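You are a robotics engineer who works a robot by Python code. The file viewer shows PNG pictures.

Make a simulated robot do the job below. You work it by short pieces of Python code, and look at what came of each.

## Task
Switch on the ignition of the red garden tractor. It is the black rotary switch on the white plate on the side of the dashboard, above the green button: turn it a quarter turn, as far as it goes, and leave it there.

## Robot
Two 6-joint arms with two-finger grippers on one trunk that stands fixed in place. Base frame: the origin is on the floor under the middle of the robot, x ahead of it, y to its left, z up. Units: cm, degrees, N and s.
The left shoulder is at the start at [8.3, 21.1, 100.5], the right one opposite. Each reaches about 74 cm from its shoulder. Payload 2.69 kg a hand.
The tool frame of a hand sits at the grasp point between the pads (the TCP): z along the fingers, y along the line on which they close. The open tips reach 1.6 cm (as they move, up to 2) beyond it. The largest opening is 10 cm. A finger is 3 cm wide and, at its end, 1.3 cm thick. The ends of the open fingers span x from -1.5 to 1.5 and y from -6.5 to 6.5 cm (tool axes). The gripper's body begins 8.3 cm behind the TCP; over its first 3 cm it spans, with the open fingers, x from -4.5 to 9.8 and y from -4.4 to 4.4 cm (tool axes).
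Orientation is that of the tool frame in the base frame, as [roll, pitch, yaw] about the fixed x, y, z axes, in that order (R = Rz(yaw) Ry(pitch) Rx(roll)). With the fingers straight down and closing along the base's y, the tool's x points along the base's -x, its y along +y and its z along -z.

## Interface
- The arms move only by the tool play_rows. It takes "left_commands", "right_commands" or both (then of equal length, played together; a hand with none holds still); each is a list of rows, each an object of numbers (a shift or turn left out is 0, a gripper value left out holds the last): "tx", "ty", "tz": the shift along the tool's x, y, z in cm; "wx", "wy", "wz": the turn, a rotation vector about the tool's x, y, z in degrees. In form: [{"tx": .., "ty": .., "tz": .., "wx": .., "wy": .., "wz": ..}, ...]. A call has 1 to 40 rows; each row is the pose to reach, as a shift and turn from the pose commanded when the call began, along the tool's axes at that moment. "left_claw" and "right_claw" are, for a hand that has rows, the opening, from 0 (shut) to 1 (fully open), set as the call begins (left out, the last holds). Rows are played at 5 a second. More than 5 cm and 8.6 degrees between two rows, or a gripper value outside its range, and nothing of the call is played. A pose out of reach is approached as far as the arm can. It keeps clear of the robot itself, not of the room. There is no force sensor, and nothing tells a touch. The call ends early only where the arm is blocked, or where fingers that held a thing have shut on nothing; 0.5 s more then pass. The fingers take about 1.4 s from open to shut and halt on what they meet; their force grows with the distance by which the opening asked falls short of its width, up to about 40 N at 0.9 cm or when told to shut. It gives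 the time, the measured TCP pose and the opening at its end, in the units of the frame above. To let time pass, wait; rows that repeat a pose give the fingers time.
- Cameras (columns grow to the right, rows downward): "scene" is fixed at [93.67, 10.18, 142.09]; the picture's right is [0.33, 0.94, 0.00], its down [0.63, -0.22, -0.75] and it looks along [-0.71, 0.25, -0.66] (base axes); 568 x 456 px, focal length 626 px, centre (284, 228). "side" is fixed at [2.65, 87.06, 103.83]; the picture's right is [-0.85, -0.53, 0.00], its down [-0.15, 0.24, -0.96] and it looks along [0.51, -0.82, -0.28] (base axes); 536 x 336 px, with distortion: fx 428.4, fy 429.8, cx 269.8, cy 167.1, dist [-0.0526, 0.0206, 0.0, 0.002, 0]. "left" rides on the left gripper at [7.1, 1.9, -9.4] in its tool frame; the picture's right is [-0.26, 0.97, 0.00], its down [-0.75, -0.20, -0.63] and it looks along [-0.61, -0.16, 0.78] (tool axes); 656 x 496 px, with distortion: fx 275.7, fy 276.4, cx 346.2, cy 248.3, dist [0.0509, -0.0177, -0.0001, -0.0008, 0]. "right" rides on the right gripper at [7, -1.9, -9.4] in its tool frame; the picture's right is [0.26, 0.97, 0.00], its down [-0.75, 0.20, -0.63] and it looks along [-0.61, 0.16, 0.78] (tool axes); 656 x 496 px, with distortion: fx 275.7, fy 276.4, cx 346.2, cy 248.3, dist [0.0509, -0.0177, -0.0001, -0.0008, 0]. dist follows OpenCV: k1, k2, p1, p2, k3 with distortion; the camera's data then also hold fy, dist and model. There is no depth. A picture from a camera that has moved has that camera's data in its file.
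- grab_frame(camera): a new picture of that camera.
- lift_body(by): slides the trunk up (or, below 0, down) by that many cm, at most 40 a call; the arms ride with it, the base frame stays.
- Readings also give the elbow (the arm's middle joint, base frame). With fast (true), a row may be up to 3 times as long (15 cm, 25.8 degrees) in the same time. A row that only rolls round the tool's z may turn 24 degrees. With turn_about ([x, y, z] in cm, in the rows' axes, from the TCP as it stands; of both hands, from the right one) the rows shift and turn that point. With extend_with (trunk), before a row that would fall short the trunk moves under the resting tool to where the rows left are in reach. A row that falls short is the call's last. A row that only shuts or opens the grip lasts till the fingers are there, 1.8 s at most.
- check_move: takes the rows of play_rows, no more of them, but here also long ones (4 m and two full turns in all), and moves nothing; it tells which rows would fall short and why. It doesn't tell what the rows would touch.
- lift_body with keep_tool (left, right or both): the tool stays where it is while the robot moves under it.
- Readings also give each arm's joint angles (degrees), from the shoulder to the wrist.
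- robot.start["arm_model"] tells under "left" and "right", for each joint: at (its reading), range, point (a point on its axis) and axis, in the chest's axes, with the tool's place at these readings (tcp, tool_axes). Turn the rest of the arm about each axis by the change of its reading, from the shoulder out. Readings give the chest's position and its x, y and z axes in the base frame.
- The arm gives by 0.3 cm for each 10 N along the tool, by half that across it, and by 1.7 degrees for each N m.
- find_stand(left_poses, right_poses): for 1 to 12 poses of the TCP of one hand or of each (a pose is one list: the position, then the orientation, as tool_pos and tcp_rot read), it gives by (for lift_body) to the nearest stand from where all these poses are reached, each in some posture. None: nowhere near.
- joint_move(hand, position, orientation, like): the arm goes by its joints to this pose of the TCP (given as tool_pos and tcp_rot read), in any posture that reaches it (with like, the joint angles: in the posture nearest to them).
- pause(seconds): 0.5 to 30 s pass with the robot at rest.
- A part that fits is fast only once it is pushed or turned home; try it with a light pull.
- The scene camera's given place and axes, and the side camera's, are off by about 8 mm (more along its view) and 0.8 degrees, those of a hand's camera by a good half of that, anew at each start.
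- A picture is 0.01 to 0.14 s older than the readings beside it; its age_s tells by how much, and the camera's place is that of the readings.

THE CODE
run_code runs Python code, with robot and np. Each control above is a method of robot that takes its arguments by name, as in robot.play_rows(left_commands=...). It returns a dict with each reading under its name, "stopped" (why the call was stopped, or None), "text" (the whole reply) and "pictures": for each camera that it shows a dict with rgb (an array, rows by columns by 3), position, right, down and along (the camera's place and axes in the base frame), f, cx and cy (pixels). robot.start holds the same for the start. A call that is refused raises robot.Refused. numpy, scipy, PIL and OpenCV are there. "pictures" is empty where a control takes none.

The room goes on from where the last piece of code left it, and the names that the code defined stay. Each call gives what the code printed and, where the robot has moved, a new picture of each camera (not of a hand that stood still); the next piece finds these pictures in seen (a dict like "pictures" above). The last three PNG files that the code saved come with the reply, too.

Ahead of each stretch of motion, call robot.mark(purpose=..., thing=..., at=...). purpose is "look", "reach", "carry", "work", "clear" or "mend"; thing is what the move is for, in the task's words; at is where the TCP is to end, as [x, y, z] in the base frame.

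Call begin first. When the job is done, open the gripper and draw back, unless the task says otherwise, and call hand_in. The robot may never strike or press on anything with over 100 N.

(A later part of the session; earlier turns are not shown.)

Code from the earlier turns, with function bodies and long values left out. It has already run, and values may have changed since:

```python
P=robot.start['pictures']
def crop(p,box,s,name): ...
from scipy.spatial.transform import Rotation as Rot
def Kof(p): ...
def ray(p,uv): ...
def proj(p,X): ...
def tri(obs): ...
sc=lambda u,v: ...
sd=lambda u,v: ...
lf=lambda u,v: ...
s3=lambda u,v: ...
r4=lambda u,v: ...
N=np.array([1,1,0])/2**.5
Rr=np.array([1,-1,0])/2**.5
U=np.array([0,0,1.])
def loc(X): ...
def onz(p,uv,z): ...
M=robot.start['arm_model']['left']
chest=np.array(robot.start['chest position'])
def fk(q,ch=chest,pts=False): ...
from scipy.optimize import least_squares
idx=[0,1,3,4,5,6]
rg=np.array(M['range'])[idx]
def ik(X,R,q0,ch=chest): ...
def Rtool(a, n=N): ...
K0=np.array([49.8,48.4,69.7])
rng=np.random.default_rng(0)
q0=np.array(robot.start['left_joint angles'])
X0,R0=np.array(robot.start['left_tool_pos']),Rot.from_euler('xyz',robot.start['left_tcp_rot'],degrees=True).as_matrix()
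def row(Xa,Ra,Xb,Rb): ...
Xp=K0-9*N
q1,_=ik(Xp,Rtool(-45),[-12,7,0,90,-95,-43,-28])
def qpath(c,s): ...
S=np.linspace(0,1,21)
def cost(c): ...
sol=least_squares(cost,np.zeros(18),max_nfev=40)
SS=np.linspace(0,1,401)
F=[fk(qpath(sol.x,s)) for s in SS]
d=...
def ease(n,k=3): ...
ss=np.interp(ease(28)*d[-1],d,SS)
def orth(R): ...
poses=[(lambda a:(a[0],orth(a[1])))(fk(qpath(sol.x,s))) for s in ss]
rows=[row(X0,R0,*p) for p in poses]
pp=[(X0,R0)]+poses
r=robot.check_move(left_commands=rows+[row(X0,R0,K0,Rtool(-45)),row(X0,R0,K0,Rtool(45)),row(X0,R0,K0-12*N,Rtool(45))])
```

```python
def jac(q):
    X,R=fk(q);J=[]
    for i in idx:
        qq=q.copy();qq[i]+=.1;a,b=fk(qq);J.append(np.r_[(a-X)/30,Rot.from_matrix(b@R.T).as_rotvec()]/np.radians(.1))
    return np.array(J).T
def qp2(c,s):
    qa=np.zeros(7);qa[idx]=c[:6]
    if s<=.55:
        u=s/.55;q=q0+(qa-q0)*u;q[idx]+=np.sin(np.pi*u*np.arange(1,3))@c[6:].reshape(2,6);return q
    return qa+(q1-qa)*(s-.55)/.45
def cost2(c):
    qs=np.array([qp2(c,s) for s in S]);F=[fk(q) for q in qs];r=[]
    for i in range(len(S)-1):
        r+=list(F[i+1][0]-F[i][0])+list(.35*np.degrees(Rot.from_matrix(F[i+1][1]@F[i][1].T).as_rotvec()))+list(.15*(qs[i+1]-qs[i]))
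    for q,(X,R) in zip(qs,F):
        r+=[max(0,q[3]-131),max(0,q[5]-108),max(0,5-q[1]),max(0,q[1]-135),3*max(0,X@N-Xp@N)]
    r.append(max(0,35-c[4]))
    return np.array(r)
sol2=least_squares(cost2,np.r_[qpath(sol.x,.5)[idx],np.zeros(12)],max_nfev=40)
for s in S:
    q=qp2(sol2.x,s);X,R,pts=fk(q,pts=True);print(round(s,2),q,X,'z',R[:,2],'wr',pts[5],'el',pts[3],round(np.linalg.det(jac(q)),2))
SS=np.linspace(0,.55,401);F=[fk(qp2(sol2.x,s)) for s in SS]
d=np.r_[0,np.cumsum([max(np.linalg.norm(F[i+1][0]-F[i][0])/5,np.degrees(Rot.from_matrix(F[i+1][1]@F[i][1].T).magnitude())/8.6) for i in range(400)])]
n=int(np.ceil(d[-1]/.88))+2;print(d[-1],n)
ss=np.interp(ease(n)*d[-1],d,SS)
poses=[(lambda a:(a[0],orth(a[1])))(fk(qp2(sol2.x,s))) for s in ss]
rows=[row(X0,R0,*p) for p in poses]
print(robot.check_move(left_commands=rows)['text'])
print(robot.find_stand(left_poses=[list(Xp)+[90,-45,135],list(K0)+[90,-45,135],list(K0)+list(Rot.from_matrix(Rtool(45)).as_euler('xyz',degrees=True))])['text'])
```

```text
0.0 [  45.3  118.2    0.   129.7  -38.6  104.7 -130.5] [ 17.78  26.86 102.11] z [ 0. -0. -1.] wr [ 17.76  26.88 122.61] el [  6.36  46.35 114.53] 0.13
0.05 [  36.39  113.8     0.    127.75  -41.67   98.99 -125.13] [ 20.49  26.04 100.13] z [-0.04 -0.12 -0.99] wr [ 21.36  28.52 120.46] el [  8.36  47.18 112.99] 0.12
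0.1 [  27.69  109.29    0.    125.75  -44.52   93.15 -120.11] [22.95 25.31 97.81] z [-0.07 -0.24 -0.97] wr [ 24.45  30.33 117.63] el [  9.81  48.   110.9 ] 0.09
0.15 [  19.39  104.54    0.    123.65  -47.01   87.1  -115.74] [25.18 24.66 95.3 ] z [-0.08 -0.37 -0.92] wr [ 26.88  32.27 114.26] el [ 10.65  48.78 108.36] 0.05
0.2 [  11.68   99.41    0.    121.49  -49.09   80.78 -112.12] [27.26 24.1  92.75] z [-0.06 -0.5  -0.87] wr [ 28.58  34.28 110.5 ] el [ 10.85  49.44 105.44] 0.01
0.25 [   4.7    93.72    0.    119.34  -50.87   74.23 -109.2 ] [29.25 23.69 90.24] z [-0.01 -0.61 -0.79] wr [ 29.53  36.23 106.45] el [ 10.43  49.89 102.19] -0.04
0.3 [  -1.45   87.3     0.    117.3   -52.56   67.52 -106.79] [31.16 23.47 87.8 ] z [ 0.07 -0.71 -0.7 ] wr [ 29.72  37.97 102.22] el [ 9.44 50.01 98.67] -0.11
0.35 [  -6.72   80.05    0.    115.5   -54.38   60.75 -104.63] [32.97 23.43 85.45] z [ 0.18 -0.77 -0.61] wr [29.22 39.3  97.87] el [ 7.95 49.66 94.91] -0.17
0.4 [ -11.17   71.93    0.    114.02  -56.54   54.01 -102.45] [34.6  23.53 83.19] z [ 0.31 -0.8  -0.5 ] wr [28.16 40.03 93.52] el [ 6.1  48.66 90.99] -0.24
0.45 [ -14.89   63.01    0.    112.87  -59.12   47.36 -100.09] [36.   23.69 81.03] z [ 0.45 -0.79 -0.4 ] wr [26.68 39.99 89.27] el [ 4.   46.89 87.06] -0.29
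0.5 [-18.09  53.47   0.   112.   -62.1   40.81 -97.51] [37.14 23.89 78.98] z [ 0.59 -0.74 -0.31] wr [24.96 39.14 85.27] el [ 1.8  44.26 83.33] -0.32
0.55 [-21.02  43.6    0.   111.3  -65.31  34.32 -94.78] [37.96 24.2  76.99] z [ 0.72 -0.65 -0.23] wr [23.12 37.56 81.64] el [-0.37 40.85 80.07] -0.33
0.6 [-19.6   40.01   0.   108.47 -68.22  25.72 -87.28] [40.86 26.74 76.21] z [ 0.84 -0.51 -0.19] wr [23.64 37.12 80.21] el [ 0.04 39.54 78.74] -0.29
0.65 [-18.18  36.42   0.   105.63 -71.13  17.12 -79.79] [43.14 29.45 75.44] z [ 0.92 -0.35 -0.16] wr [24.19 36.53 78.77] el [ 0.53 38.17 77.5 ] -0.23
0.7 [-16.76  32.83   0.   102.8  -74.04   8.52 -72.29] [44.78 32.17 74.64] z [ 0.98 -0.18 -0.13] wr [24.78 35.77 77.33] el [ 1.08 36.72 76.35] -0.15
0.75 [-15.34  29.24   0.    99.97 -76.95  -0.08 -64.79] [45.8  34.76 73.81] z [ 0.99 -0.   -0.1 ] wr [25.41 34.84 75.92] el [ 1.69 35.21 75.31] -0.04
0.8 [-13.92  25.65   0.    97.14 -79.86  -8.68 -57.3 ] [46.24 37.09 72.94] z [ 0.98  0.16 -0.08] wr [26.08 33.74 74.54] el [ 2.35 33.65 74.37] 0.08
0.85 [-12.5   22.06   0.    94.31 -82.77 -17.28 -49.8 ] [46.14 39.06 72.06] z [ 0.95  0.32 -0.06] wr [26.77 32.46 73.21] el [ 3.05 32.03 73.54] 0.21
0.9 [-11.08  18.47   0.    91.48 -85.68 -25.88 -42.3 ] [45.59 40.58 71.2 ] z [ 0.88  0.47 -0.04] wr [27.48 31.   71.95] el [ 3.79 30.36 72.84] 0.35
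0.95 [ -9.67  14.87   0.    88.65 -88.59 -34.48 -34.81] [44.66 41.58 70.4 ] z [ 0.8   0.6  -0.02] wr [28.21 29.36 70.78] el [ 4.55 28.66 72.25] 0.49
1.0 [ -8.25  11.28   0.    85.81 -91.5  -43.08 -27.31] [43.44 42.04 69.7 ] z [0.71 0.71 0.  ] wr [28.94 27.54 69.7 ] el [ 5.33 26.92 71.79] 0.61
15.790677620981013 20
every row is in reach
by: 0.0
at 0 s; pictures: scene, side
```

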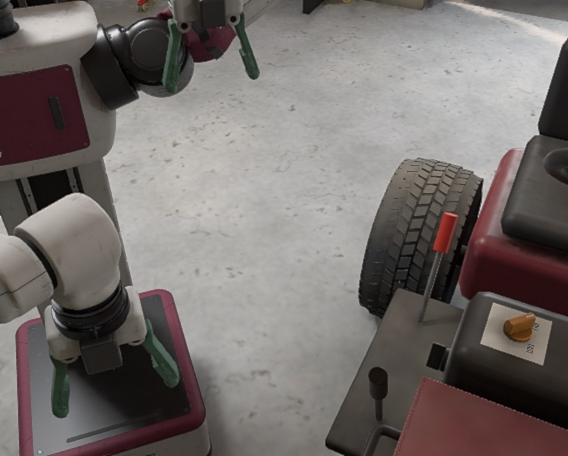

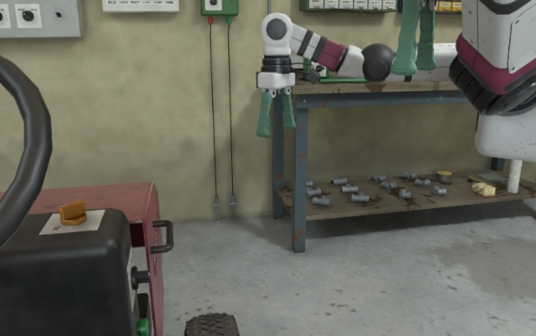

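```python
import time
AX=np.array(M['axis'])[idx];AX/=np.linalg.norm(AX,axis=1)[:,None];PT=np.array(M['point'])[idx];AT=np.array(M['at'])[idx]
KK=[np.array([[0,-a[2],a[1]],[a[2],0,-a[0]],[-a[1],a[0],0]]) for a in AX]
RT=orth(np.array(M['tool_axes']).T)
def fkv(Q):
    n=len(Q);R=np.tile(np.eye(3),(n,1,1));t=np.zeros((n,3));ps=[];as_=[]
    for i in range(6):
        ps.append(R@PT[i]+t+chest);as_.append(R@AX[i])
        th=np.radians(Q[:,i]-AT[i])[:,None,None];Ri=np.eye(3)+np.sin(th)*KK[i]+(1-np.cos(th))*(KK[i]@KK[i])
        t=t+np.einsum('nij,nj->ni',R,PT[i]-Ri@PT[i]);R=R@Ri
    X=R@np.array(M['tcp'])+t+chest
    J=np.stack([np.c_[np.cross(a,X-p)/30,a] for a,p in zip(as_,ps)],2)
    return X,R@RT,np.stack(ps,1),np.linalg.det(J)
def Qp(c,S,qe): return q0[idx]+np.outer(S,(qe-q0)[idx])+np.sin(np.pi*np.outer(S,np.arange(1,6)))@c.reshape(5,6)
S4=np.linspace(0,1,41)
def cost3(c,qe,dm=.11):
    Q=Qp(c,S4,qe);X,R,ps,D=fkv(Q)
    dth=np.degrees(Rot.from_matrix(R[1:]@R[:-1].transpose(0,2,1)).as_rotvec())
    h=lambda x:np.maximum(0,x).ravel()
    return np.r_[np.diff(X,axis=0).ravel(),.35*dth.ravel(),.15*np.diff(Q,axis=0).ravel(),h(Q-rg[:,1]+7),h(rg[:,0]+7-Q),h(3-Q[:,1]),3*h(X@N-Xp@N),150*h(dm-D)]
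res=[];t0=time.time()
for k in range(14):
    s=least_squares(cost3,rng.normal(0,1,30)*np.repeat([30,15,5,0,0],6)*(k>0),args=(q1,),max_nfev=80)
    Q=Qp(s.x,S4,q1);X,R,ps,D=fkv(Q)
    L=np.linalg.norm(np.diff(X,axis=0),axis=1).sum();A=np.degrees(Rot.from_matrix(R[1:]@R[:-1].transpose(0,2,1)).magnitude()).sum()
    print(k,round(s.cost,1),round(L),round(A),round(D.min(),3));res.append((s.cost,s.x))
    if time.time()-t0>45:break
cb=min(res,key=lambda a:a[0])[1]
Q=Qp(cb,S,q1);X,R,ps,D=fkv(Q)
for i in range(21):print(Q[i],X[i],'z',R[i][:,2],'x',R[i][:,0],'wr',ps[i,4],'el',ps[i,2],round(D[i],2))
```

```text
0 517.0 67 292 0.005
1 512.8 61 281 -0.0
2 391.5 63 253 0.031
3 501.6 62 290 0.009
4 525.2 71 290 0.004
5 433.4 66 256 0.032
6 500.0 64 292 0.007
7 516.6 59 304 0.005
8 508.2 58 284 0.0
9 529.1 62 297 0.002
10 505.0 64 285 0.008
11 518.1 62 282 -0.0
12 516.0 67 292 0.004
13 512.2 69 287 0.004
[  45.3  118.2  129.7  -38.6  104.7 -130.5] [ 17.78  26.86 102.11] z [ 0. -0. -1.] x [-1. -0. -0.] wr [ 17.76  26.88 122.61] el [  6.36  46.35 114.53] 0.13
[  28.27  119.45  117.4   -36.65   96.45 -135.37] [ 23.14  26.17 102.59] z [-0.07 -0.24 -0.97] x [-0.98 -0.16  0.11] wr [ 24.58  31.08 122.44] el [  7.41  46.07 115.  ] 0.18
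[  11.61  122.65  106.97  -31.86   89.06 -138.64] [ 28.27  27.37 101.74] z [-0.08 -0.39 -0.92] x [-0.91 -0.35  0.23] wr [ 29.93  35.43 120.51] el [  8.51  45.35 116.02] 0.25
[  -3.75  127.82  100.05  -22.72   82.11 -139.8 ] [ 32.31  28.3  100.29] z [-0.07 -0.5  -0.87] x [-0.77 -0.52  0.36] wr [ 33.72  38.46 118.03] el [ 10.26  44.04 117.54] 0.33
[ -16.26  132.39   97.77   -9.75   73.57 -139.86] [36.16 27.64 98.73] z [-0.01 -0.6  -0.8 ] x [-0.61 -0.62  0.48] wr [ 36.39  40.03 115.06] el [ 12.52  42.85 118.35] 0.39
[ -24.2   132.18  100.4     4.63   60.77 -140.76] [40.48 26.87 97.3 ] z [ 0.16 -0.72 -0.68] x [-0.45 -0.67  0.6 ] wr [ 37.25  41.55 111.25] el [ 13.69  43.17 117.46] 0.34
[ -26.52  123.64  107.15   17.09   42.08 -144.11] [44.62 28.73 96.11] z [ 0.44 -0.73 -0.51] x [-0.28 -0.66  0.7 ] wr [ 35.5   43.77 106.65] el [ 12.23  45.76 114.22] 0.19
[ -23.58  106.01  116.16   24.67   18.42 -149.99] [46.86 32.85 94.04] z [ 0.72 -0.6  -0.35] x [-0.12 -0.61  0.79] wr [ 32.05  45.09 101.18] el [  8.5   49.17 107.17] 0.05
[ -17.26   82.12  124.98   25.77   -6.49 -156.51] [47.29 35.05 90.77] z [ 0.88 -0.41 -0.24] x [ 0.   -0.49  0.87] wr [29.23 43.45 95.62] el [ 5.43 49.81 95.97] 0.05
[ -10.36   57.4   131.23   20.53  -27.46 -160.52] [47.68 34.27 88.33] z [ 0.95 -0.26 -0.16] x [ 0.07 -0.34  0.94] wr [28.14 39.5  91.64] el [ 5.4  45.53 84.49] 0.15
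[  -5.49   37.52  133.41   10.46  -40.1  -158.99] [48.21 33.5  87.08] z [ 0.99 -0.1  -0.11] x [ 0.09 -0.15  0.98] wr [27.95 35.65 89.33] el [ 6.96 38.82 77.14] 0.21
[  -4.07   25.83  131.37   -2.36  -42.87 -150.51] [48.27 34.58 85.89] z [ 1.    0.06 -0.08] x [0.08 0.03 1.  ] wr [27.86 33.4  87.51] el [ 7.57 33.83 74.07] 0.22
[  -5.84   22.14  126.2   -16.08  -37.82 -135.91] [47.66 36.83 84.58] z [ 0.98  0.19 -0.04] x [0.01 0.15 0.99] wr [27.55 32.93 85.4 ] el [ 6.61 32.14 73.32] 0.2
[  -9.2    23.25  119.73  -29.47  -29.59 -117.92] [46.78 38.62 83.06] z [0.97 0.25 0.  ] x [-0.05  0.2   0.98] wr [26.91 33.57 83.06] el [ 4.82 32.63 73.61] 0.16
[-12.18  24.91 113.66 -42.   -23.2  -99.81] [46.02 39.46 80.95] z [0.97 0.26 0.01] x [-0.07  0.25  0.97] wr [26.21 34.18 80.83] el [ 3.26 33.35 74.09] 0.12
[-13.4   24.08 108.89 -53.48 -21.75 -83.98] [45.48 39.94 78.7 ] z [ 0.95  0.3  -0.01] x [-0.09  0.32  0.94] wr [25.93 33.78 78.87] el [ 2.6  32.94 74.  ] 0.13
[-12.69  20.28 105.25 -63.77 -25.34 -71.1 ] [45.15 40.34 77.  ] z [ 0.92  0.4  -0.01] x [-0.16  0.39  0.9 ] wr [26.37 32.11 77.21] el [ 2.94 31.19 73.23] 0.21
[-10.89  15.26 101.84 -72.7  -31.62 -60.27] [44.81 40.56 75.75] z [ 0.85  0.53 -0.  ] x [-0.28  0.45  0.85] wr [27.37 29.78 75.81] el [ 3.89 28.82 72.36] 0.32
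[ -9.19  11.48  97.64 -80.13 -37.54 -49.94] [44.4  40.7  74.31] z [0.78 0.63 0.  ] x [-0.38  0.48  0.79] wr [28.4  27.87 74.31] el [ 4.82 27.   71.84] 0.43
[ -8.35  10.35  92.18 -86.22 -41.26 -38.99] [43.97 41.13 72.26] z [0.73 0.68 0.  ] x [-0.46  0.49  0.74] wr [28.98 27.15 72.26] el [ 5.28 26.45 71.71] 0.53
[ -8.25  11.28  85.81 -91.5  -43.08 -27.31] [43.44 42.04 69.7 ] z [0.71 0.71 0.  ] x [-0.5   0.5   0.71] wr [28.94 27.54 69.7 ] el [ 5.33 26.92 71.79] 0.61
at 0 s; pictures: none, as the robot has not moved
```

```python
def evalq(qt):
    Q=q0[idx]+np.outer(S4,(qt-q0)[idx]);X,R,ps,D=fkv(Q)
    u=X[-1]-X[0];L=np.linalg.norm(u);u/=L
    dv=np.linalg.norm((X-X[0])-np.outer(np.clip((X-X[0])@u,0,L),u),axis=1).max()
    tips=np.concatenate([X+R@np.array([0,sy,1.6]) for sy in(-6.5,6.5)])
    low=tips[tips[:,2]<86]
    dr=min(np.linalg.norm(tips-np.array(p),axis=1).min() for p in([52.3,6.4,107],[52.3,6.4,100],[52.3,11,92],[47,0,104]))
    return round(dv,1),round(np.linalg.norm(np.diff(X,axis=0),axis=1).sum()+np.linalg.norm(X[-1]-K0),1),round((low@N).max(),1),round(dr,1),round(D[-1],2),ps[-1,2]
for back in (12,16,20,24):
  for side,yaw in ((0,45),(3,35),(6,30),(-3,35)):
    for up,pit in((0,0),(5,0),(5,15)):
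        n=np.array([np.cos(np.radians(yaw))*np.cos(np.radians(pit)),np.sin(np.radians(yaw))*np.cos(np.radians(pit)),-np.sin(np.radians(pit))])
        qt,e=ik(K0-back*N+side*Rr+up*U,Rtool(-45,n),q1)
        if e<.01:print(back,side,yaw,up,pit,qt.round(),*evalq(qt))
```

```text
12 0 45 0 0 [-12.   7.   0.  90. -95. -43. -28.] 26.4 87.7 67.6 9.3 0.58 [ 3.19 24.8  71.64]
12 0 45 5 0 [-12.   6.   0. 102. -83. -43. -46.] 25.2 84.7 65.0 10.0 0.45 [ 3.35 24.12 71.55]
12 0 45 5 15 [ -8.   1.   0. 115. -54. -53. -80.] 26.1 92.1 64.5 12.6 0.37 [ 5.5  21.94 71.23]
12 3 35 0 0 [-13.   9.   0.  90. -99. -33. -23.] 24.1 83.5 66.5 8.6 0.48 [ 3.02 25.83 71.81]
12 3 35 5 0 [-12.   7.   0. 102. -82. -33. -45.] 23.2 80.9 64.1 9.0 0.35 [ 3.15 24.76 71.64]
12 3 35 5 15 [ -8.   1.   0. 116. -45. -47. -90.] 24.9 90.4 64.2 13.1 0.31 [ 5.49 21.71 71.23]
12 6 30 0 0 [ -10.    9.    0.   89. -102.  -29.  -21.] 22.9 82.8 66.3 8.2 0.44 [ 4.16 25.65 71.66]
12 6 30 5 0 [-10.   6.   0. 101. -83. -28. -46.] 22.2 80.2 63.9 8.4 0.31 [ 4.34 24.21 71.45]
12 6 30 5 15 [ -6.  -1.   0. 115. -41. -44. -96.] 24.6 91.3 64.4 12.9 0.31 [ 6.76 20.62 71.2 ]
12 -3 35 0 0 [-20.  18.   0.  94. -96. -34. -16.] 24.5 83.4 66.2 10.0 0.46 [-0.99 29.79 73.58]
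12 -3 35 5 0 [-21.  17.   0. 106. -80. -34. -37.] 23.5 80.7 63.9 10.2 0.33 [-1.29 29.57 73.59]
12 -3 35 5 15 [-17.  12.   0. 121. -40. -46. -82.] 24.2 89.1 63.7 14.8 0.27 [ 0.46 27.32 72.55]
16 0 45 0 0 [ -18.    1.    0.   95. -102.  -41.  -26.] 25.4 88.0 64.3 7.9 0.52 [ 0.38 21.68 71.91]
16 0 45 5 0 [-18.  -2.   0. 107. -91. -39. -45.] 24.1 84.2 61.5 8.4 0.38 [ 0.55 20.31 71.88]
16 0 45 5 15 [-14.  -9.   0. 120. -60. -48. -84.] 24.6 91.4 60.8 13.0 0.28 [ 3.08 16.66 71.81]
16 3 35 0 0 [ -18.    3.    0.   96. -106.  -32.  -22.] 23.1 83.7 63.1 7.9 0.44 [ 0.19 22.79 71.99]
16 3 35 5 0 [-18.  -0.   0. 107. -90. -30. -44.] 22.1 80.3 60.5 8.0 0.3 [ 0.37 21.03 71.91]
16 3 35 5 15 [-14. -10.   0. 121. -49. -42. -97.] 23.4 90.1 60.6 13.7 0.22 [ 3.23 16.09 71.89]
16 6 30 0 0 [ -16.    3.    0.   94. -108.  -28.  -20.] 21.8 82.7 62.8 7.6 0.41 [ 1.32 22.65 71.75]
16 6 30 5 0 [-16.  -1.   0. 106. -90. -25. -45.] 21.0 79.4 60.2 7.3 0.26 [ 1.54 20.52 71.68]
16 6 30 5 15 [ -11.  -13.    0.  121.  -44.  -40. -104.] 23.1 91.1 60.8 13.5 0.22 [ 4.52 14.95 71.99]
16 -3 35 0 0 [ -26.   12.    0.   99. -103.  -33.  -15.] 23.7 84.0 62.8 10.1 0.43 [-3.8  26.92 73.74]
16 -3 35 5 0 [-26.  11.   0. 111. -86. -31. -36.] 22.7 80.6 60.3 10.3 0.29 [-4.08 26.07 73.68]
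16 -3 35 5 15 [-22.   2.   0. 127. -43. -42. -90.] 22.8 89.4 60.2 15.0 0.2 [-1.73 21.79 72.45]
20 0 45 0 0 [ -25.   -5.    0.   99. -111.  -39.  -22.] 24.3 88.3 61.1 7.9 0.46 [-2.35 18.27 72.79]
20 0 45 5 0 [ -25.   -9.    0.  111. -102.  -35.  -39.] 23.0 83.7 57.9 8.2 0.31 [-2.24 16.19 73.06]
20 0 45 5 15 [-21. -22.   0. 123. -66. -38. -88.] 23.1 90.1 57.3 12.6 0.18 [ 0.85 10.49 73.92]
20 3 35 0 0 [ -25.   -3.    0.  100. -115.  -30.  -17.] 21.9 84.1 59.8 8.8 0.39 [-2.58 19.52 72.76]
20 3 35 5 0 [ -25.   -7.    0.  111. -101.  -25.  -38.] 20.8 79.7 56.7 8.6 0.25 [-2.46 17.14 72.97]
20 6 30 0 0 [ -22.   -3.    0.   99. -118.  -26.  -16.] 20.5 82.9 59.5 8.7 0.36 [-1.49 19.44 72.43]
20 6 30 5 0 [ -23.   -8.    0.  110. -102.  -21.  -39.] 19.5 78.6 56.4 8.2 0.22 [-1.31 16.77 72.68]
20 -3 35 0 0 [ -32.    7.    0.  103. -111.  -32.  -11.] 22.9 84.9 59.6 11.2 0.4 [-6.52 23.77 74.43]
20 -3 35 5 0 [-33.   4.   0. 115. -96. -28. -31.] 21.8 80.5 56.7 11.2 0.25 [-6.86 22.31 74.49]
20 -3 35 5 15 [ -28.  -12.    0.  132.  -43.  -35. -101.] 21.1 89.8 56.6 15.6 0.12 [-3.37 14.76 73.76]
24 0 45 0 0 [ -32.  -12.    0.  103. -123.  -36.  -15.] 23.3 89.0 58.0 9.6 0.4 [-4.91 14.67 74.39]
24 0 45 5 0 [ -34.  -17.    0.  114. -117.  -29.  -28.] 21.6 83.3 54.2 9.6 0.25 [-4.92 11.98 75.22]
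24 3 35 0 0 [ -32.   -9.    0.  104. -128.  -28.   -9.] 20.7 84.8 56.7 9.5 0.34 [-5.22 16.06 74.21]
24 3 35 5 0 [ -33.  -14.    0.  115. -119.  -20.  -25.] 19.2 79.4 52.9 8.7 0.21 [-5.26 13.36 74.91]
24 6 30 0 0 [ -29.   -9.    0.  104. -132.  -24.   -6.] 19.1 83.5 56.3 9.1 0.31 [-4.2  16.05 73.78]
24 6 30 5 0 [ -31.  -15.    0.  114. -121.  -16.  -23.] 17.5 78.0 52.6 8.2 0.18 [-4.2  13.25 74.49]
24 -3 35 0 0 [ -38.    1.    0.  107. -122.  -30.   -4.] 22.1 86.1 56.6 10.1 0.37 [-9.09 20.41 75.71]
24 -3 35 5 0 [ -40.   -2.    0.  118. -110.  -24.  -21.] 20.8 80.9 53.1 10.0 0.23 [-9.58 18.57 76.14]
at 0 s; pictures: none, as the robot has not moved
```

```python
def Q2(c):
    return np.r_[q0[idx]+np.outer(np.linspace(0,1,12),c-q0[idx]),(c+np.outer(np.linspace(0,1,10),q1[idx]-c))[1:]]
def cost4(c):
    Q=Q2(c);X,R,ps,D=fkv(Q)
    dth=np.degrees(Rot.from_matrix(R[1:]@R[:-1].transpose(0,2,1)).as_rotvec())
    return np.r_[np.diff(X,axis=0).ravel(),.35*dth.ravel(),.15*np.diff(Q,axis=0).ravel(),3*np.maximum(0,X@N-Xp@N)]
ca=least_squares(cost4,sol2.x[:6]).x
Q=Q2(ca);X,R,ps,D=fkv(Q)
for i in range(len(Q)):print(Q[i].round(),X[i],'tipsNRz',loc(X[i]+R[i]@[0,-6.5,1.6]),loc(X[i]+R[i]@[0,6.5,1.6]),'cam',X[i]+R[i]@[9.8,1.9,-10],round(D[i],2))
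qa=np.zeros(7);qa[idx]=ca
```

```text
[  45.  118.  130.  -39.  105. -130.] [ 17.78  26.86 102.11] tipsNRz [ 26.97  -1.82 100.51] [ 36.16 -11.01 100.5 ] cam [  7.97  28.77 112.09] 0.13
[  39.  112.  129.  -44.   96. -125.] [21.39 25.25 99.96] tipsNRz [28.7   2.38 99.34] [37.01 -7.44 97.43] cam [ 11.12  27.72 109.35] 0.1
[  33.  106.  129.  -49.   88. -120.] [24.65 23.56 97.81] tipsNRz [30.34  6.3  98.21] [37.34 -3.95 94.34] cam [ 13.96  26.38 106.62] 0.06
[  26.  100.  128.  -53.   79. -115.] [27.59 21.93 95.71] tipsNRz [32.04  9.82 97.15] [37.29 -0.58 91.4 ] cam [ 16.54  24.85 104.01] 0.01
[  20.   93.  128.  -58.   71. -110.] [30.24 20.51 93.71] tipsNRz [33.92 12.81 96.12] [37.01  2.59 88.7 ] cam [ 18.87  23.28 101.62] -0.04
[  13.   87.  127.  -63.   62. -105.] [32.62 19.44 91.82] tipsNRz [36.06 15.15 95.03] [36.68  5.52 86.31] cam [20.99 21.85 99.48] -0.08
[   7.   81.  126.  -68.   54. -100.] [34.72 18.85 90.01] tipsNRz [38.47 16.7  93.8 ] [36.45  8.12 84.25] cam [22.92 20.69 97.56] -0.12
[  1.  75. 126. -73.  46. -95.] [36.49 18.83 88.22] tipsNRz [41.1  17.37 92.35] [36.48 10.29 82.47] cam [24.64 19.96 95.83] -0.14
[ -6.  69. 125. -78.  37. -90.] [37.85 19.42 86.41] tipsNRz [43.81 17.05 90.62] [36.84 11.92 80.92] cam [26.08 19.74 94.21] -0.15
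[-12.  63. 125. -83.  29. -85.] [38.7  20.63 84.55] tipsNRz [46.41 15.72 88.59] [37.54 12.89 79.52] cam [27.13 20.06 92.64] -0.14
[-18.  56. 124. -88.  20. -80.] [38.92 22.39 82.63] tipsNRz [48.68 13.36 86.33] [38.54 13.09 78.2 ] cam [27.68 20.89 91.07] -0.11
[-25.  50. 124. -93.  12. -75.] [38.38 24.59 80.71] tipsNRz [50.39 10.04 83.93] [39.69 12.43 76.94] cam [27.6  22.12 89.5 ] -0.06
[-23.  46. 120. -93.   6. -69.] [40.65 27.35 80.98] tipsNRz [54.16  8.37 83.59] [43.45 13.28 78.1 ] cam [30.   24.65 89.87] -0.03
[-21.  42. 115. -93.  -0. -64.] [42.4  30.19 80.9 ] tipsNRz [57.37  6.39 82.72] [47.13 13.5  79.04] cam [31.85 27.4  89.87] 0.01
[-19.  37. 111. -93.  -6. -59.] [43.67 32.99 80.41] tipsNRz [59.98  4.28 81.31] [50.61 13.15 79.66] cam [33.15 30.21 89.43] 0.07
[-17.  33. 107. -92. -13. -54.] [44.47 35.6  79.5 ] tipsNRz [61.93  2.2  79.39] [53.8  12.33 79.86] cam [33.93 32.87 88.5 ] 0.14
[-16.  29. 103. -92. -19. -48.] [44.86 37.9  78.16] tipsNRz [63.22  0.3  77.03] [56.57 11.16 79.61] cam [34.25 35.22 87.1 ] 0.22
[-14.  24.  98. -92. -25. -43.] [44.9  39.77 76.44] tipsNRz [63.86 -1.32 74.31] [58.84  9.77 78.89] cam [34.18 37.11 85.25] 0.32
[-12.  20.  94. -92. -31. -38.] [44.64 41.13 74.4 ] tipsNRz [63.84 -2.54 71.33] [60.54  8.29 77.72] cam [33.8  38.41 83.04] 0.42
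[-10.  16.  90. -92. -37. -33.] [44.13 41.9  72.12] tipsNRz [63.22 -3.31 68.23] [61.62  6.86 76.16] cam [33.18 39.03 80.58] 0.52
[ -8.  11.  86. -92. -43. -27.] [43.44 42.04 69.7 ] tipsNRz [62.04 -3.61 65.1 ] [62.04  5.59 74.3 ] cam [32.41 38.91 77.97] 0.61
at 0 s; pictures: none, as the robot has not moved
```

```python
qa=np.array([-22.,46,0,116,-77,25,-86]);Xa,Ra=fk(qa);print(Xa,np.linalg.det(jac(qa)))
eul=lambda R:[float(v) for v in Rot.from_matrix(R).as_euler('xyz',degrees=True)]
robot.mark(purpose='reach',thing='black rotary ignition switch',at=Xp.tolist())
r=robot.joint_move(hand='left',position=Xa.tolist(),orientation=eul(Ra),like=qa.tolist());print(r['text'])
if r['stopped'] is None and np.abs(np.array(r['left_joint angles'])-qa).max()<15:
    r=robot.joint_move(hand='left',position=Xp.tolist(),orientation=eul(Rtool(-45)),like=q1.tolist());print(r['text'])
```

```text
[38.71 24.67 77.69] -0.21364554872481087
t: 2.7
left_tool_pos: [38.73, 24.71, 77.72]
left_tcp_rot: [-123.8, -62.8, -93.2]
left_opening: 10.0
left_joint angles: [-21.9, 46.6, 0.0, 116.2, -77.0, 24.8, -85.6]
left_elbow: [-0.42, 41.91, 80.96]
right_tool_pos: [52.31, 6.47, 86.32]
right_tcp_rot: [180.0, 0.0, 180.0]
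right_opening: 10.04
right_joint angles: [87.4, -6.0, 0.0, 34.1, -163.8, 114.0, -149.2]
right_elbow: [35.49, -9.31, 99.65]
trunk travel left (down, up): [-55.8, 38.2]
chest position: [0.05, 0.07, 99.95]
chest axes: [[1.0, 0.0001, -0.0002], [-0.0001, 1.0, -0.0002], [0.0002, 0.0002, 1.0]]
t: 4.7
left_tool_pos: [43.34, 42.14, 69.64]
left_tcp_rot: [89.9, -45.0, 134.8]
left_opening: 10.0
left_joint angles: [-8.4, 11.5, 0.0, 86.0, -91.3, -42.9, -27.4]
left_elbow: [5.28, 27.21, 71.78]
right_tool_pos: [52.29, 6.49, 86.33]
right_tcp_rot: [180.0, 0.0, 180.0]
right_opening: 10.04
right_joint angles: [87.3, -6.1, 0.0, 34.2, -163.9, 113.9, -149.2]
right_elbow: [35.49, -9.31, 99.65]
trunk travel left (down, up): [-55.8, 38.2]
chest position: [0.12, -0.1, 99.97]
chest axes: [[1.0, 0.0, -0.0001], [0.0, 1.0, -0.0002], [0.0001, 0.0002, 1.0]]
at 5 s; pictures: scene, left, side
```

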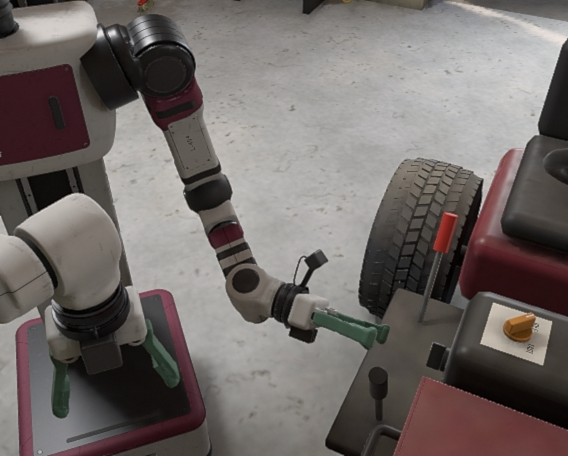

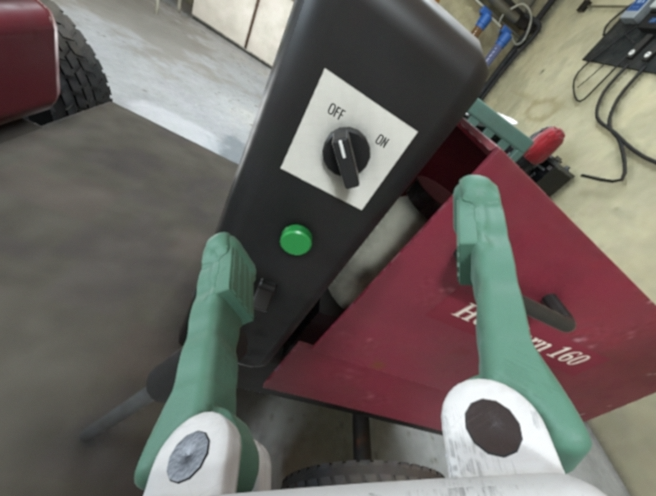

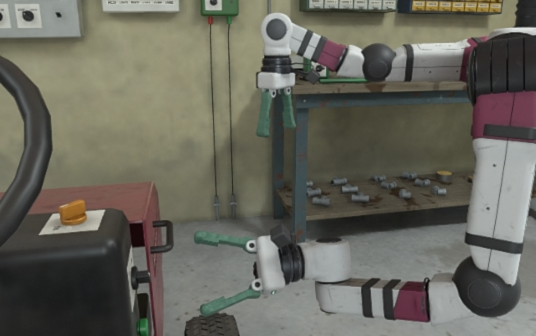

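```python
P1=dict(seen);r1=r
print({a:b for a,b in P1['left'].items() if a!='rgb'})
crop(P1['left'],(270,60,430,220),6,'a.png')
crop(P1['side'],(110,220,290,336),6,'b.png')
crop(P1['scene'],(340,290,480,400),7,'c.png')
print(proj(P1['left'],[K0,K0+2*N]))
```

```text
{'position': array([34.14, 37.88, 76.13]), 'right': array([ 0.61, -0.61,  0.5 ]), 'down': array([-0.17, -0.72, -0.67]), 'along': array([ 0.77,  0.32, -0.54]), 'f': 275.7, 'cx': 346.2, 'cy': 248.3, 'fy': 276.4, 'dist': array([ 0.05, -0.02, -0.  , -0.  ,  0.  ]), 'model': 'radial', 'age_s': 0.043}
[[344.18 161.23]
 [344.25 150.63]]
at 5 s; pictures: a.png, b.png, c.png
```

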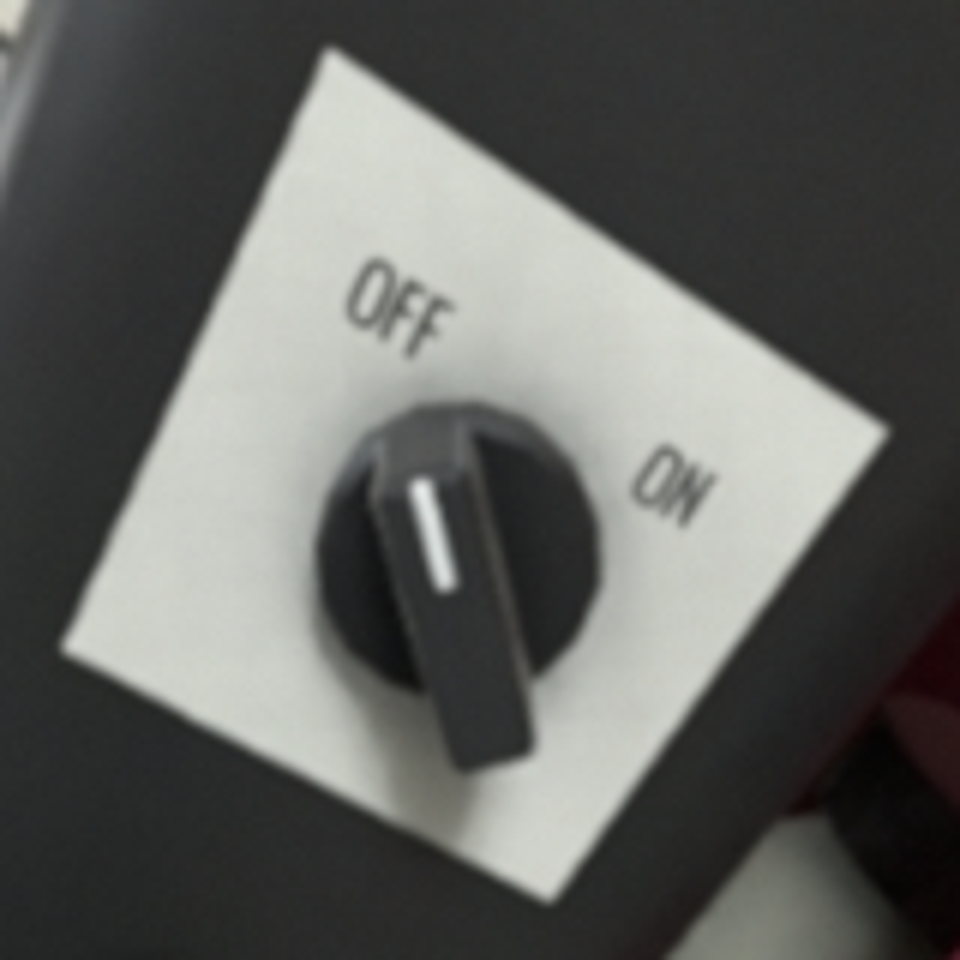

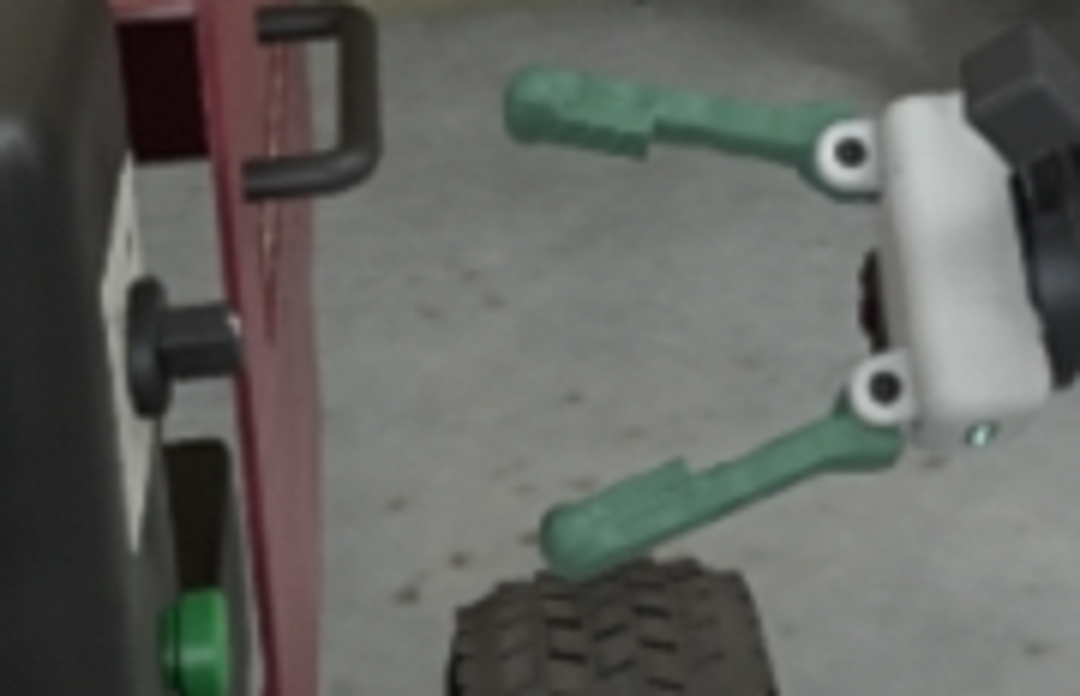

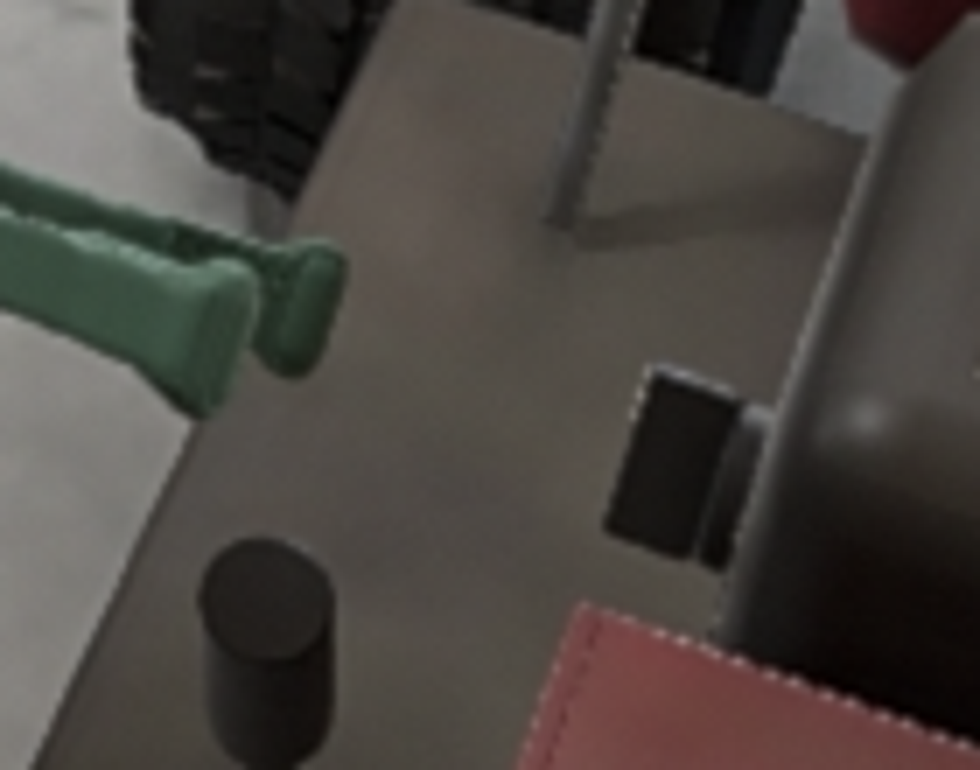

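```python
l6=lambda u,v:(P1['left'],(270+u/6-.5,60+v/6-.5))
d6=lambda u,v:(P1['side'],(110+u/6-.5,220+v/6-.5))
c7=lambda u,v:(P1['scene'],(340+u/7-.5,290+v/7-.5))
cor=np.array([l6(*a)[1] for a in [(328,44),(892,429),(551,906),(59,650)]])
def plate(c,yaw,s):
    r=np.array([np.sin(np.radians(yaw)),-np.cos(np.radians(yaw)),0])
    return np.array([c+s/2*(a*r+b*U) for a,b in[(-1,1),(1,1),(1,-1),(-1,-1)]])
for s in (7.3,7.5,7.7):
    f=least_squares(lambda x:(proj(P1['left'],plate(x[:3],x[3],s))-cor).ravel(),np.r_[K0+2*N,45]);print(s,f.x,loc(f.x[:3]),f.fun)
def pose(r): return np.array(r['left_tool_pos']),Rot.from_euler('xyz',r['left_tcp_rot'],degrees=True).as_matrix()
X1,R1=pose(r1);print('tcp',loc(X1))
for n,o in dict(TL=[l6(328,44),d6(101,288),lf(458,401)],TR=[l6(892,429),d6(130,152)],BL=[l6(59,650),d6(135,556),lf(375,301)],
  mark=[l6(420,478),d6(233,320),c7(650,372)],green=[(P1['left'],(295,241.5)),d6(218,645)],hood=[(P1['left'],(497,150)),c7(583,602),sd(615,250)],
  tipR=[d6(505,102),c7(238,345)],tipL=[d6(541,538),c7(332,315)]).items():
    X,e=tri(o);print(n,loc(X),e)
print('model tips',loc(X1+R1@[0,5.7,1.6]),loc(X1+R1@[0,-5.7,1.6]))
def onN(p,uv,d):
    o,v=ray(p,uv);return o+v*(d-o@N)/(v@N)
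for dd in (68,68.3,68.6):
    c=np.array([loc(onN(*l6(*a),dd)) for a in [(378,490),(465,470),(535,752),(457,775)]]);print(dd,c.mean(0),c[:2].mean(0)-c[2:].mean(0),c[1]-c[0])
for dd in (70.3,70.6,71):print(loc(onN(*l6(459,558),dd)),np.linalg.norm(onN(*l6(316,558),dd)-onN(*l6(602,558),dd)))
print(proj(P1['left'],[X1+R1@[x,y,1] for y in(-5.7,5.7) for x in (1.5,-1.5)]))
```

```text
7.3 [50.89 49.47 69.91 44.61] [70.96  1.   69.91] [-0.35 -0.17 -0.12  0.07  0.27 -0.02  0.33  0.15]
7.5 [51.35 49.78 69.74 44.61] [71.51  1.1  69.74] [-0.35 -0.17 -0.12  0.07  0.27 -0.02  0.33  0.15]
7.7 [51.81 50.1  69.57 44.61] [72.06  1.2  69.57] [-0.35 -0.17 -0.12  0.07  0.27 -0.02  0.33  0.15]
tcp [60.44  0.85 69.64]
TL [71.16 -2.5  73.65] [0.16 0.32 0.45]
TR [70.77  4.57 73.54] [0.05 0.05]
BL [71.02 -2.56 66.3 ] [0.12 0.27 0.37]
mark [68.18 -0.19 71.03] [0.14 0.12 0.06]
green [69.59  0.77 61.15] [0.29 0.29]
hood [68.97  9.2  75.54] [0.15 0.14 0.18]
tipR [60.93  4.97 73.72] [0.02 0.02]
tipL [61.   -3.19 65.53] [0.01 0.01]
model tips [62.02  4.89 73.67] [62.07 -3.17 65.61]
68 [68.    0.93 70.08] [ 0.   -2.23  2.26] [0.   0.66 0.61]
68.3 [68.3   0.99 69.98] [ 0.   -2.27  2.3 ] [0.   0.67 0.62]
68.6 [68.6   1.06 69.87] [ 0.   -2.31  2.34] [0.   0.68 0.63]
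[70.3   0.96 70.01] 3.352542555476284
[70.6   1.02 69.91] 3.4044551167072576
[71.    1.09 69.78] 3.473671865015245
[[212.19 228.06]
 [243.98 273.47]
 [469.87 167.17]
 [468.55 228.08]]
at 5 s; pictures: none, as the robot has not moved
```

```python
Xc,Rc=Xp.copy(),Rtool(-45)   # commanded pose
G=68.85*N+1.0*Rr+69.88*U
robot.mark(purpose='reach',thing='black rotary ignition switch',at=G.tolist())
from scipy.spatial.transform import Slerp
sl=Slerp([0,1],Rot.from_matrix([R1,Rtool(-45)]))
rows=[row(X1,R1,X1+s*(G-X1),sl(min(s,1)).as_matrix()) for s in ease(9)]
r=robot.play_rows(left_commands=rows,left_claw=0.35);print(r['text']);r2=r
X2,R2=pose(r);print(loc(X2))
P2={k:robot.grab_frame(camera=k)['pictures'][k] for k in('left','side','scene')}
crop(P2['left'],(230,90,470,330),4,'a.png')
crop(P2['side'],(110,240,200,320),10,'b.png')
crop(P2['scene'],(390,320,470,390),11,'c.png')
```

```text
t: 6.7
left_tool_pos: [49.43, 47.94, 69.95]
left_tcp_rot: [89.7, -45.0, 135.3]
left_opening: 3.53
left_joint angles: [3.6, 21.1, 0.0, 69.8, -86.6, -41.4, -20.9]
left_elbow: [11.51, 31.55, 73.51]
right_tool_pos: [52.3, 6.49, 86.32]
right_tcp_rot: [180.0, 0.0, 180.0]
right_opening: 10.04
right_joint angles: [87.3, -6.1, 0.0, 34.2, -163.9, 113.9, -149.2]
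right_elbow: [35.49, -9.31, 99.65]
left joints allow a turn about the tool's z of: [150.0, -190.0]
trunk travel left (down, up): [-55.8, 38.2]
chest position: [0.13, -0.09, 99.96]
chest axes: [[1.0, 0.0, -0.0002], [0.0, 1.0, -0.0003], [0.0002, 0.0003, 1.0]]
[68.85  1.05 69.95]
at 7 s; pictures: scene, left, side, a.png, b.png, c.png
```

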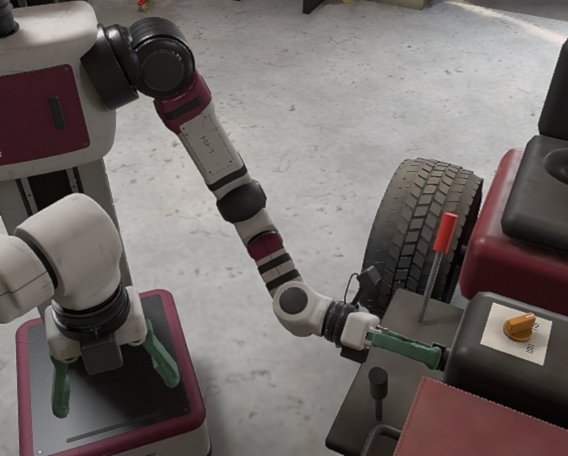

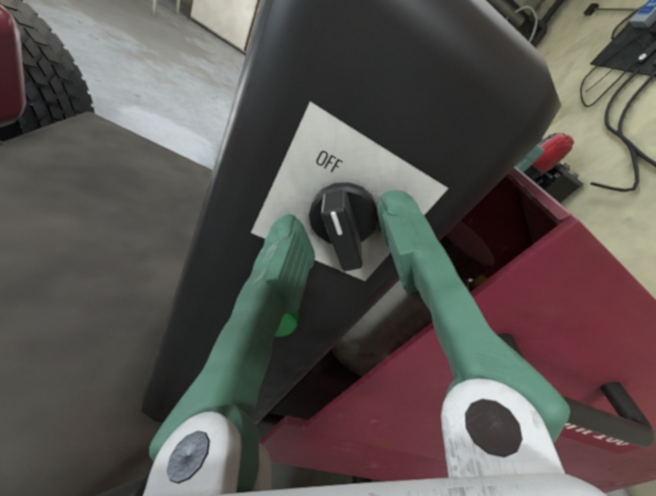

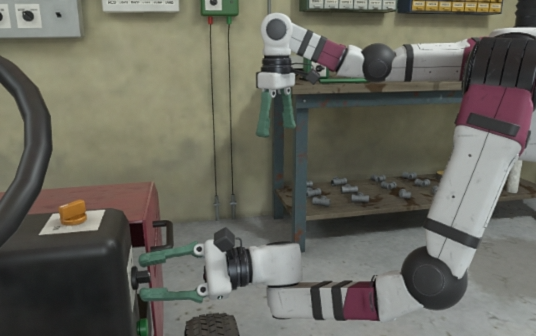

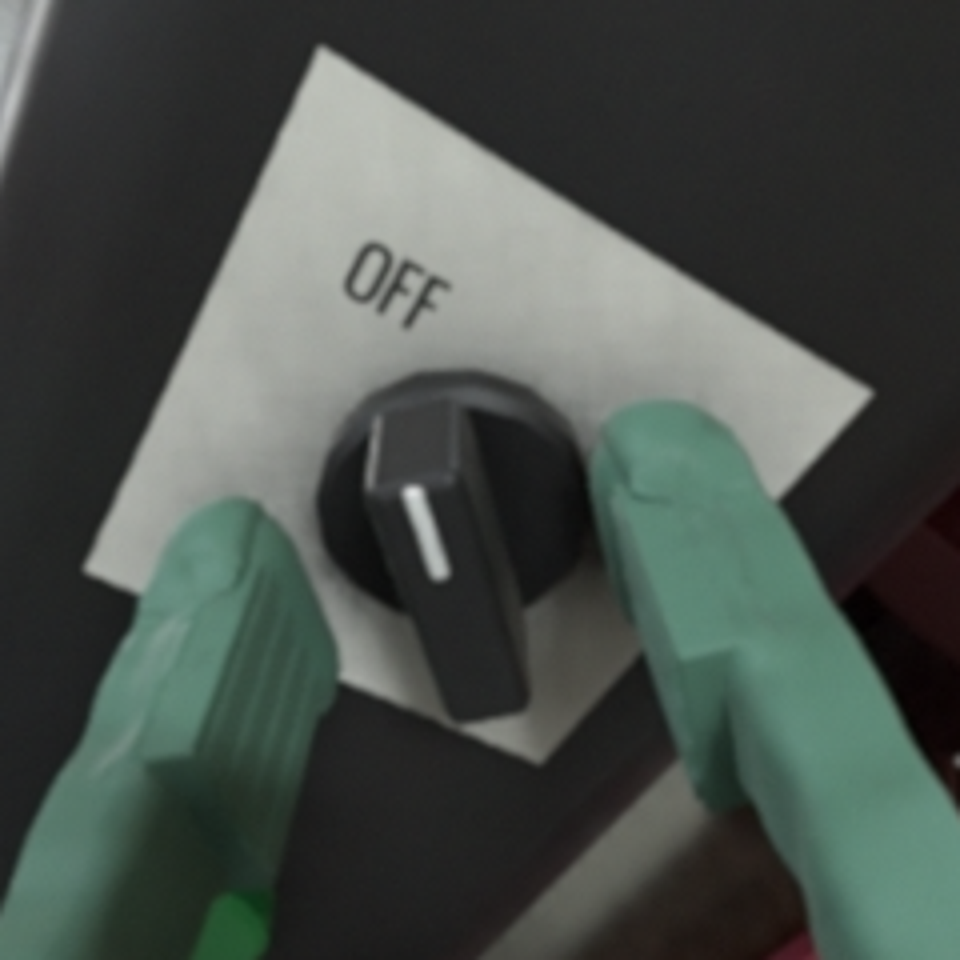

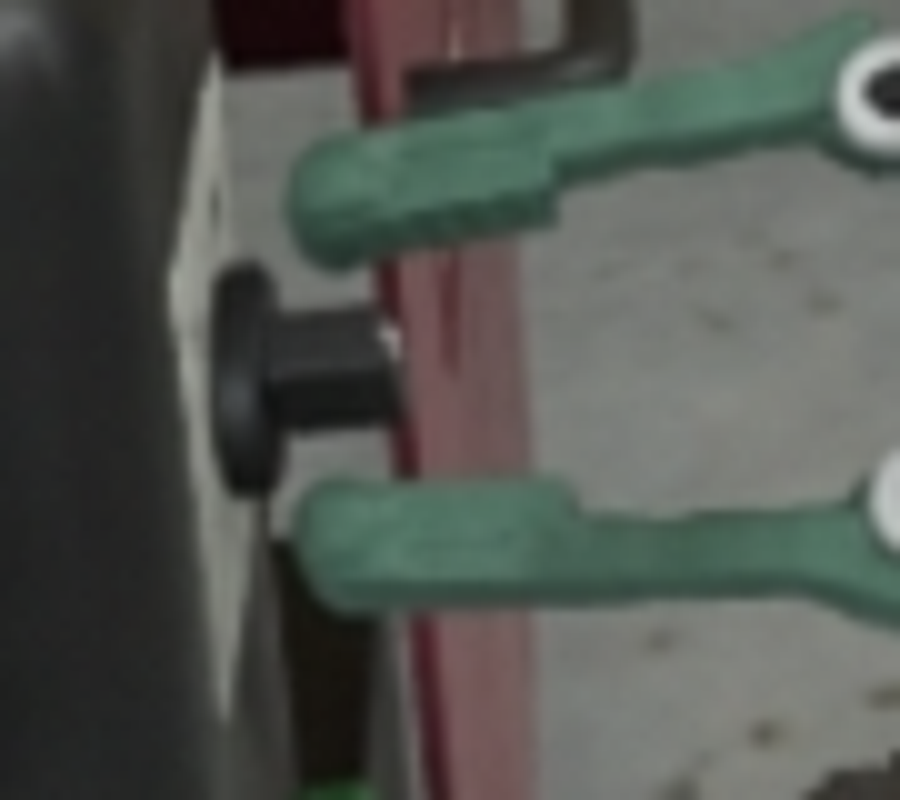

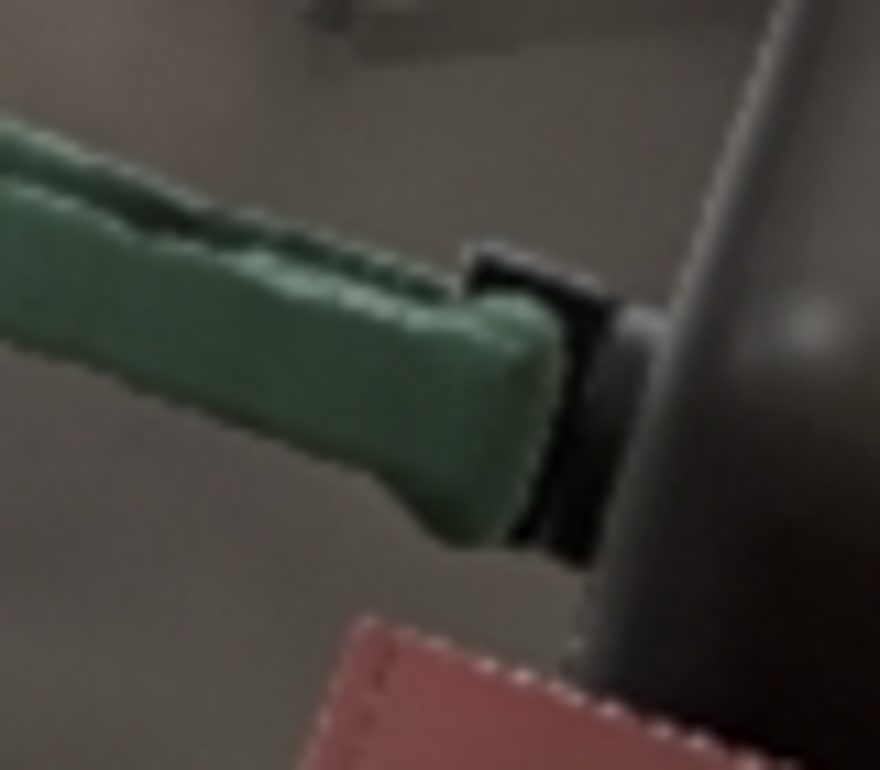

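```python
l4=lambda u,v:(P2['left'],(230+u/4-.5,90+v/4-.5))
d10=lambda u,v:(P2['side'],(110+u/10-.5,240+v/10-.5))
c11=lambda u,v:(P2['scene'],(390+u/11-.5,320+v/11-.5))
cor2=np.array([l4(*a)[1] for a in [(320,43),(877,393),(541,766),(82,571)]])
f=least_squares(lambda x:np.r_[(proj(P1['left'],plate(x[:3],x[3],x[4]))-cor).ravel(),(proj(P2['left'],plate(x[:3],x[3],x[4]))-cor2).ravel()],np.r_[K0+2*N,45,7.5]);print(f.x,loc(f.x[:3]),f.fun,'in tool',R2.T@(f.x[:3]-X2))
b=np.array([tri([l6(*a),l4(*c)])[0] for a,c in zip([(378,490),(465,470),(535,752),(457,775)],[(370,495),(460,475),(527,707),(452,725)])]);print(R2.T@(b.mean(0)-X2))
for n,o in dict(tipR=[d10(288,205),c11(540,430)],mark=[d10(385,332),c11(470,255),l4(412,486)]).items():
    X,e=tri(o);print(n,loc(X),R2.T@(X-X2),e)
```

```text
[52.09 50.35 69.42 44.77  7.8 ] [72.43  1.23 69.42] [-1.03  0.4  -1.18  0.22 -0.36 -0.23 -0.06  0.21 -0.28 -0.35  0.64 -0.45
  1.05  0.31  0.83  0.2 ] in tool [-0.51 -0.26  3.58]
[-0.47 -0.2   0.8 ]
tipR [69.73  2.71 71.69] [0.06 2.4  0.88] [0.01 0.01]
mark [68.25 -0.26 71.13] [ 1.77 -0.1  -0.59] [0.15 0.21 0.28]
at 7 s; pictures: none, as the robot has not moved
```

```python
G2=X2+R2@np.array([0,-.1,.22])
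robot.mark(purpose='reach',thing='black rotary ignition switch',at=G2.tolist())
r=robot.play_rows(left_commands=[dict(ty=-.05,tz=.11),dict(ty=-.1,tz=.22)],left_claw=0.0);print(r['text'])
P3={k:robot.grab_frame(camera=k)['pictures'][k] for k in('left','side')}
crop(P3['left'],(230,90,470,330),4,'a.png')
crop(P3['side'],(110,240,200,320),10,'b.png')
```

```text
t: 7.7
left_tool_pos: [49.64, 48.14, 69.93]
left_tcp_rot: [89.6, -45.0, 135.3]
left_opening: 1.09
left_joint angles: [3.9, 21.5, 0.0, 69.1, -86.7, -41.2, -20.4]
left_elbow: [11.9, 31.78, 73.63]
right_tool_pos: [52.29, 6.45, 86.33]
right_tcp_rot: [180.0, 0.0, 180.0]
right_opening: 10.04
right_joint angles: [87.3, -6.1, 0.0, 34.2, -163.9, 113.9, -149.2]
right_elbow: [35.49, -9.31, 99.65]
left joints allow a turn about the tool's z of: [150.0, -190.0]
trunk travel left (down, up): [-55.8, 38.2]
chest position: [0.12, -0.13, 99.97]
chest axes: [[1.0, -0.0002, -0.0001], [0.0002, 1.0, 0.0002], [0.0001, -0.0002, 1.0]]
at 8 s; pictures: scene, left, side, a.png, b.png
```

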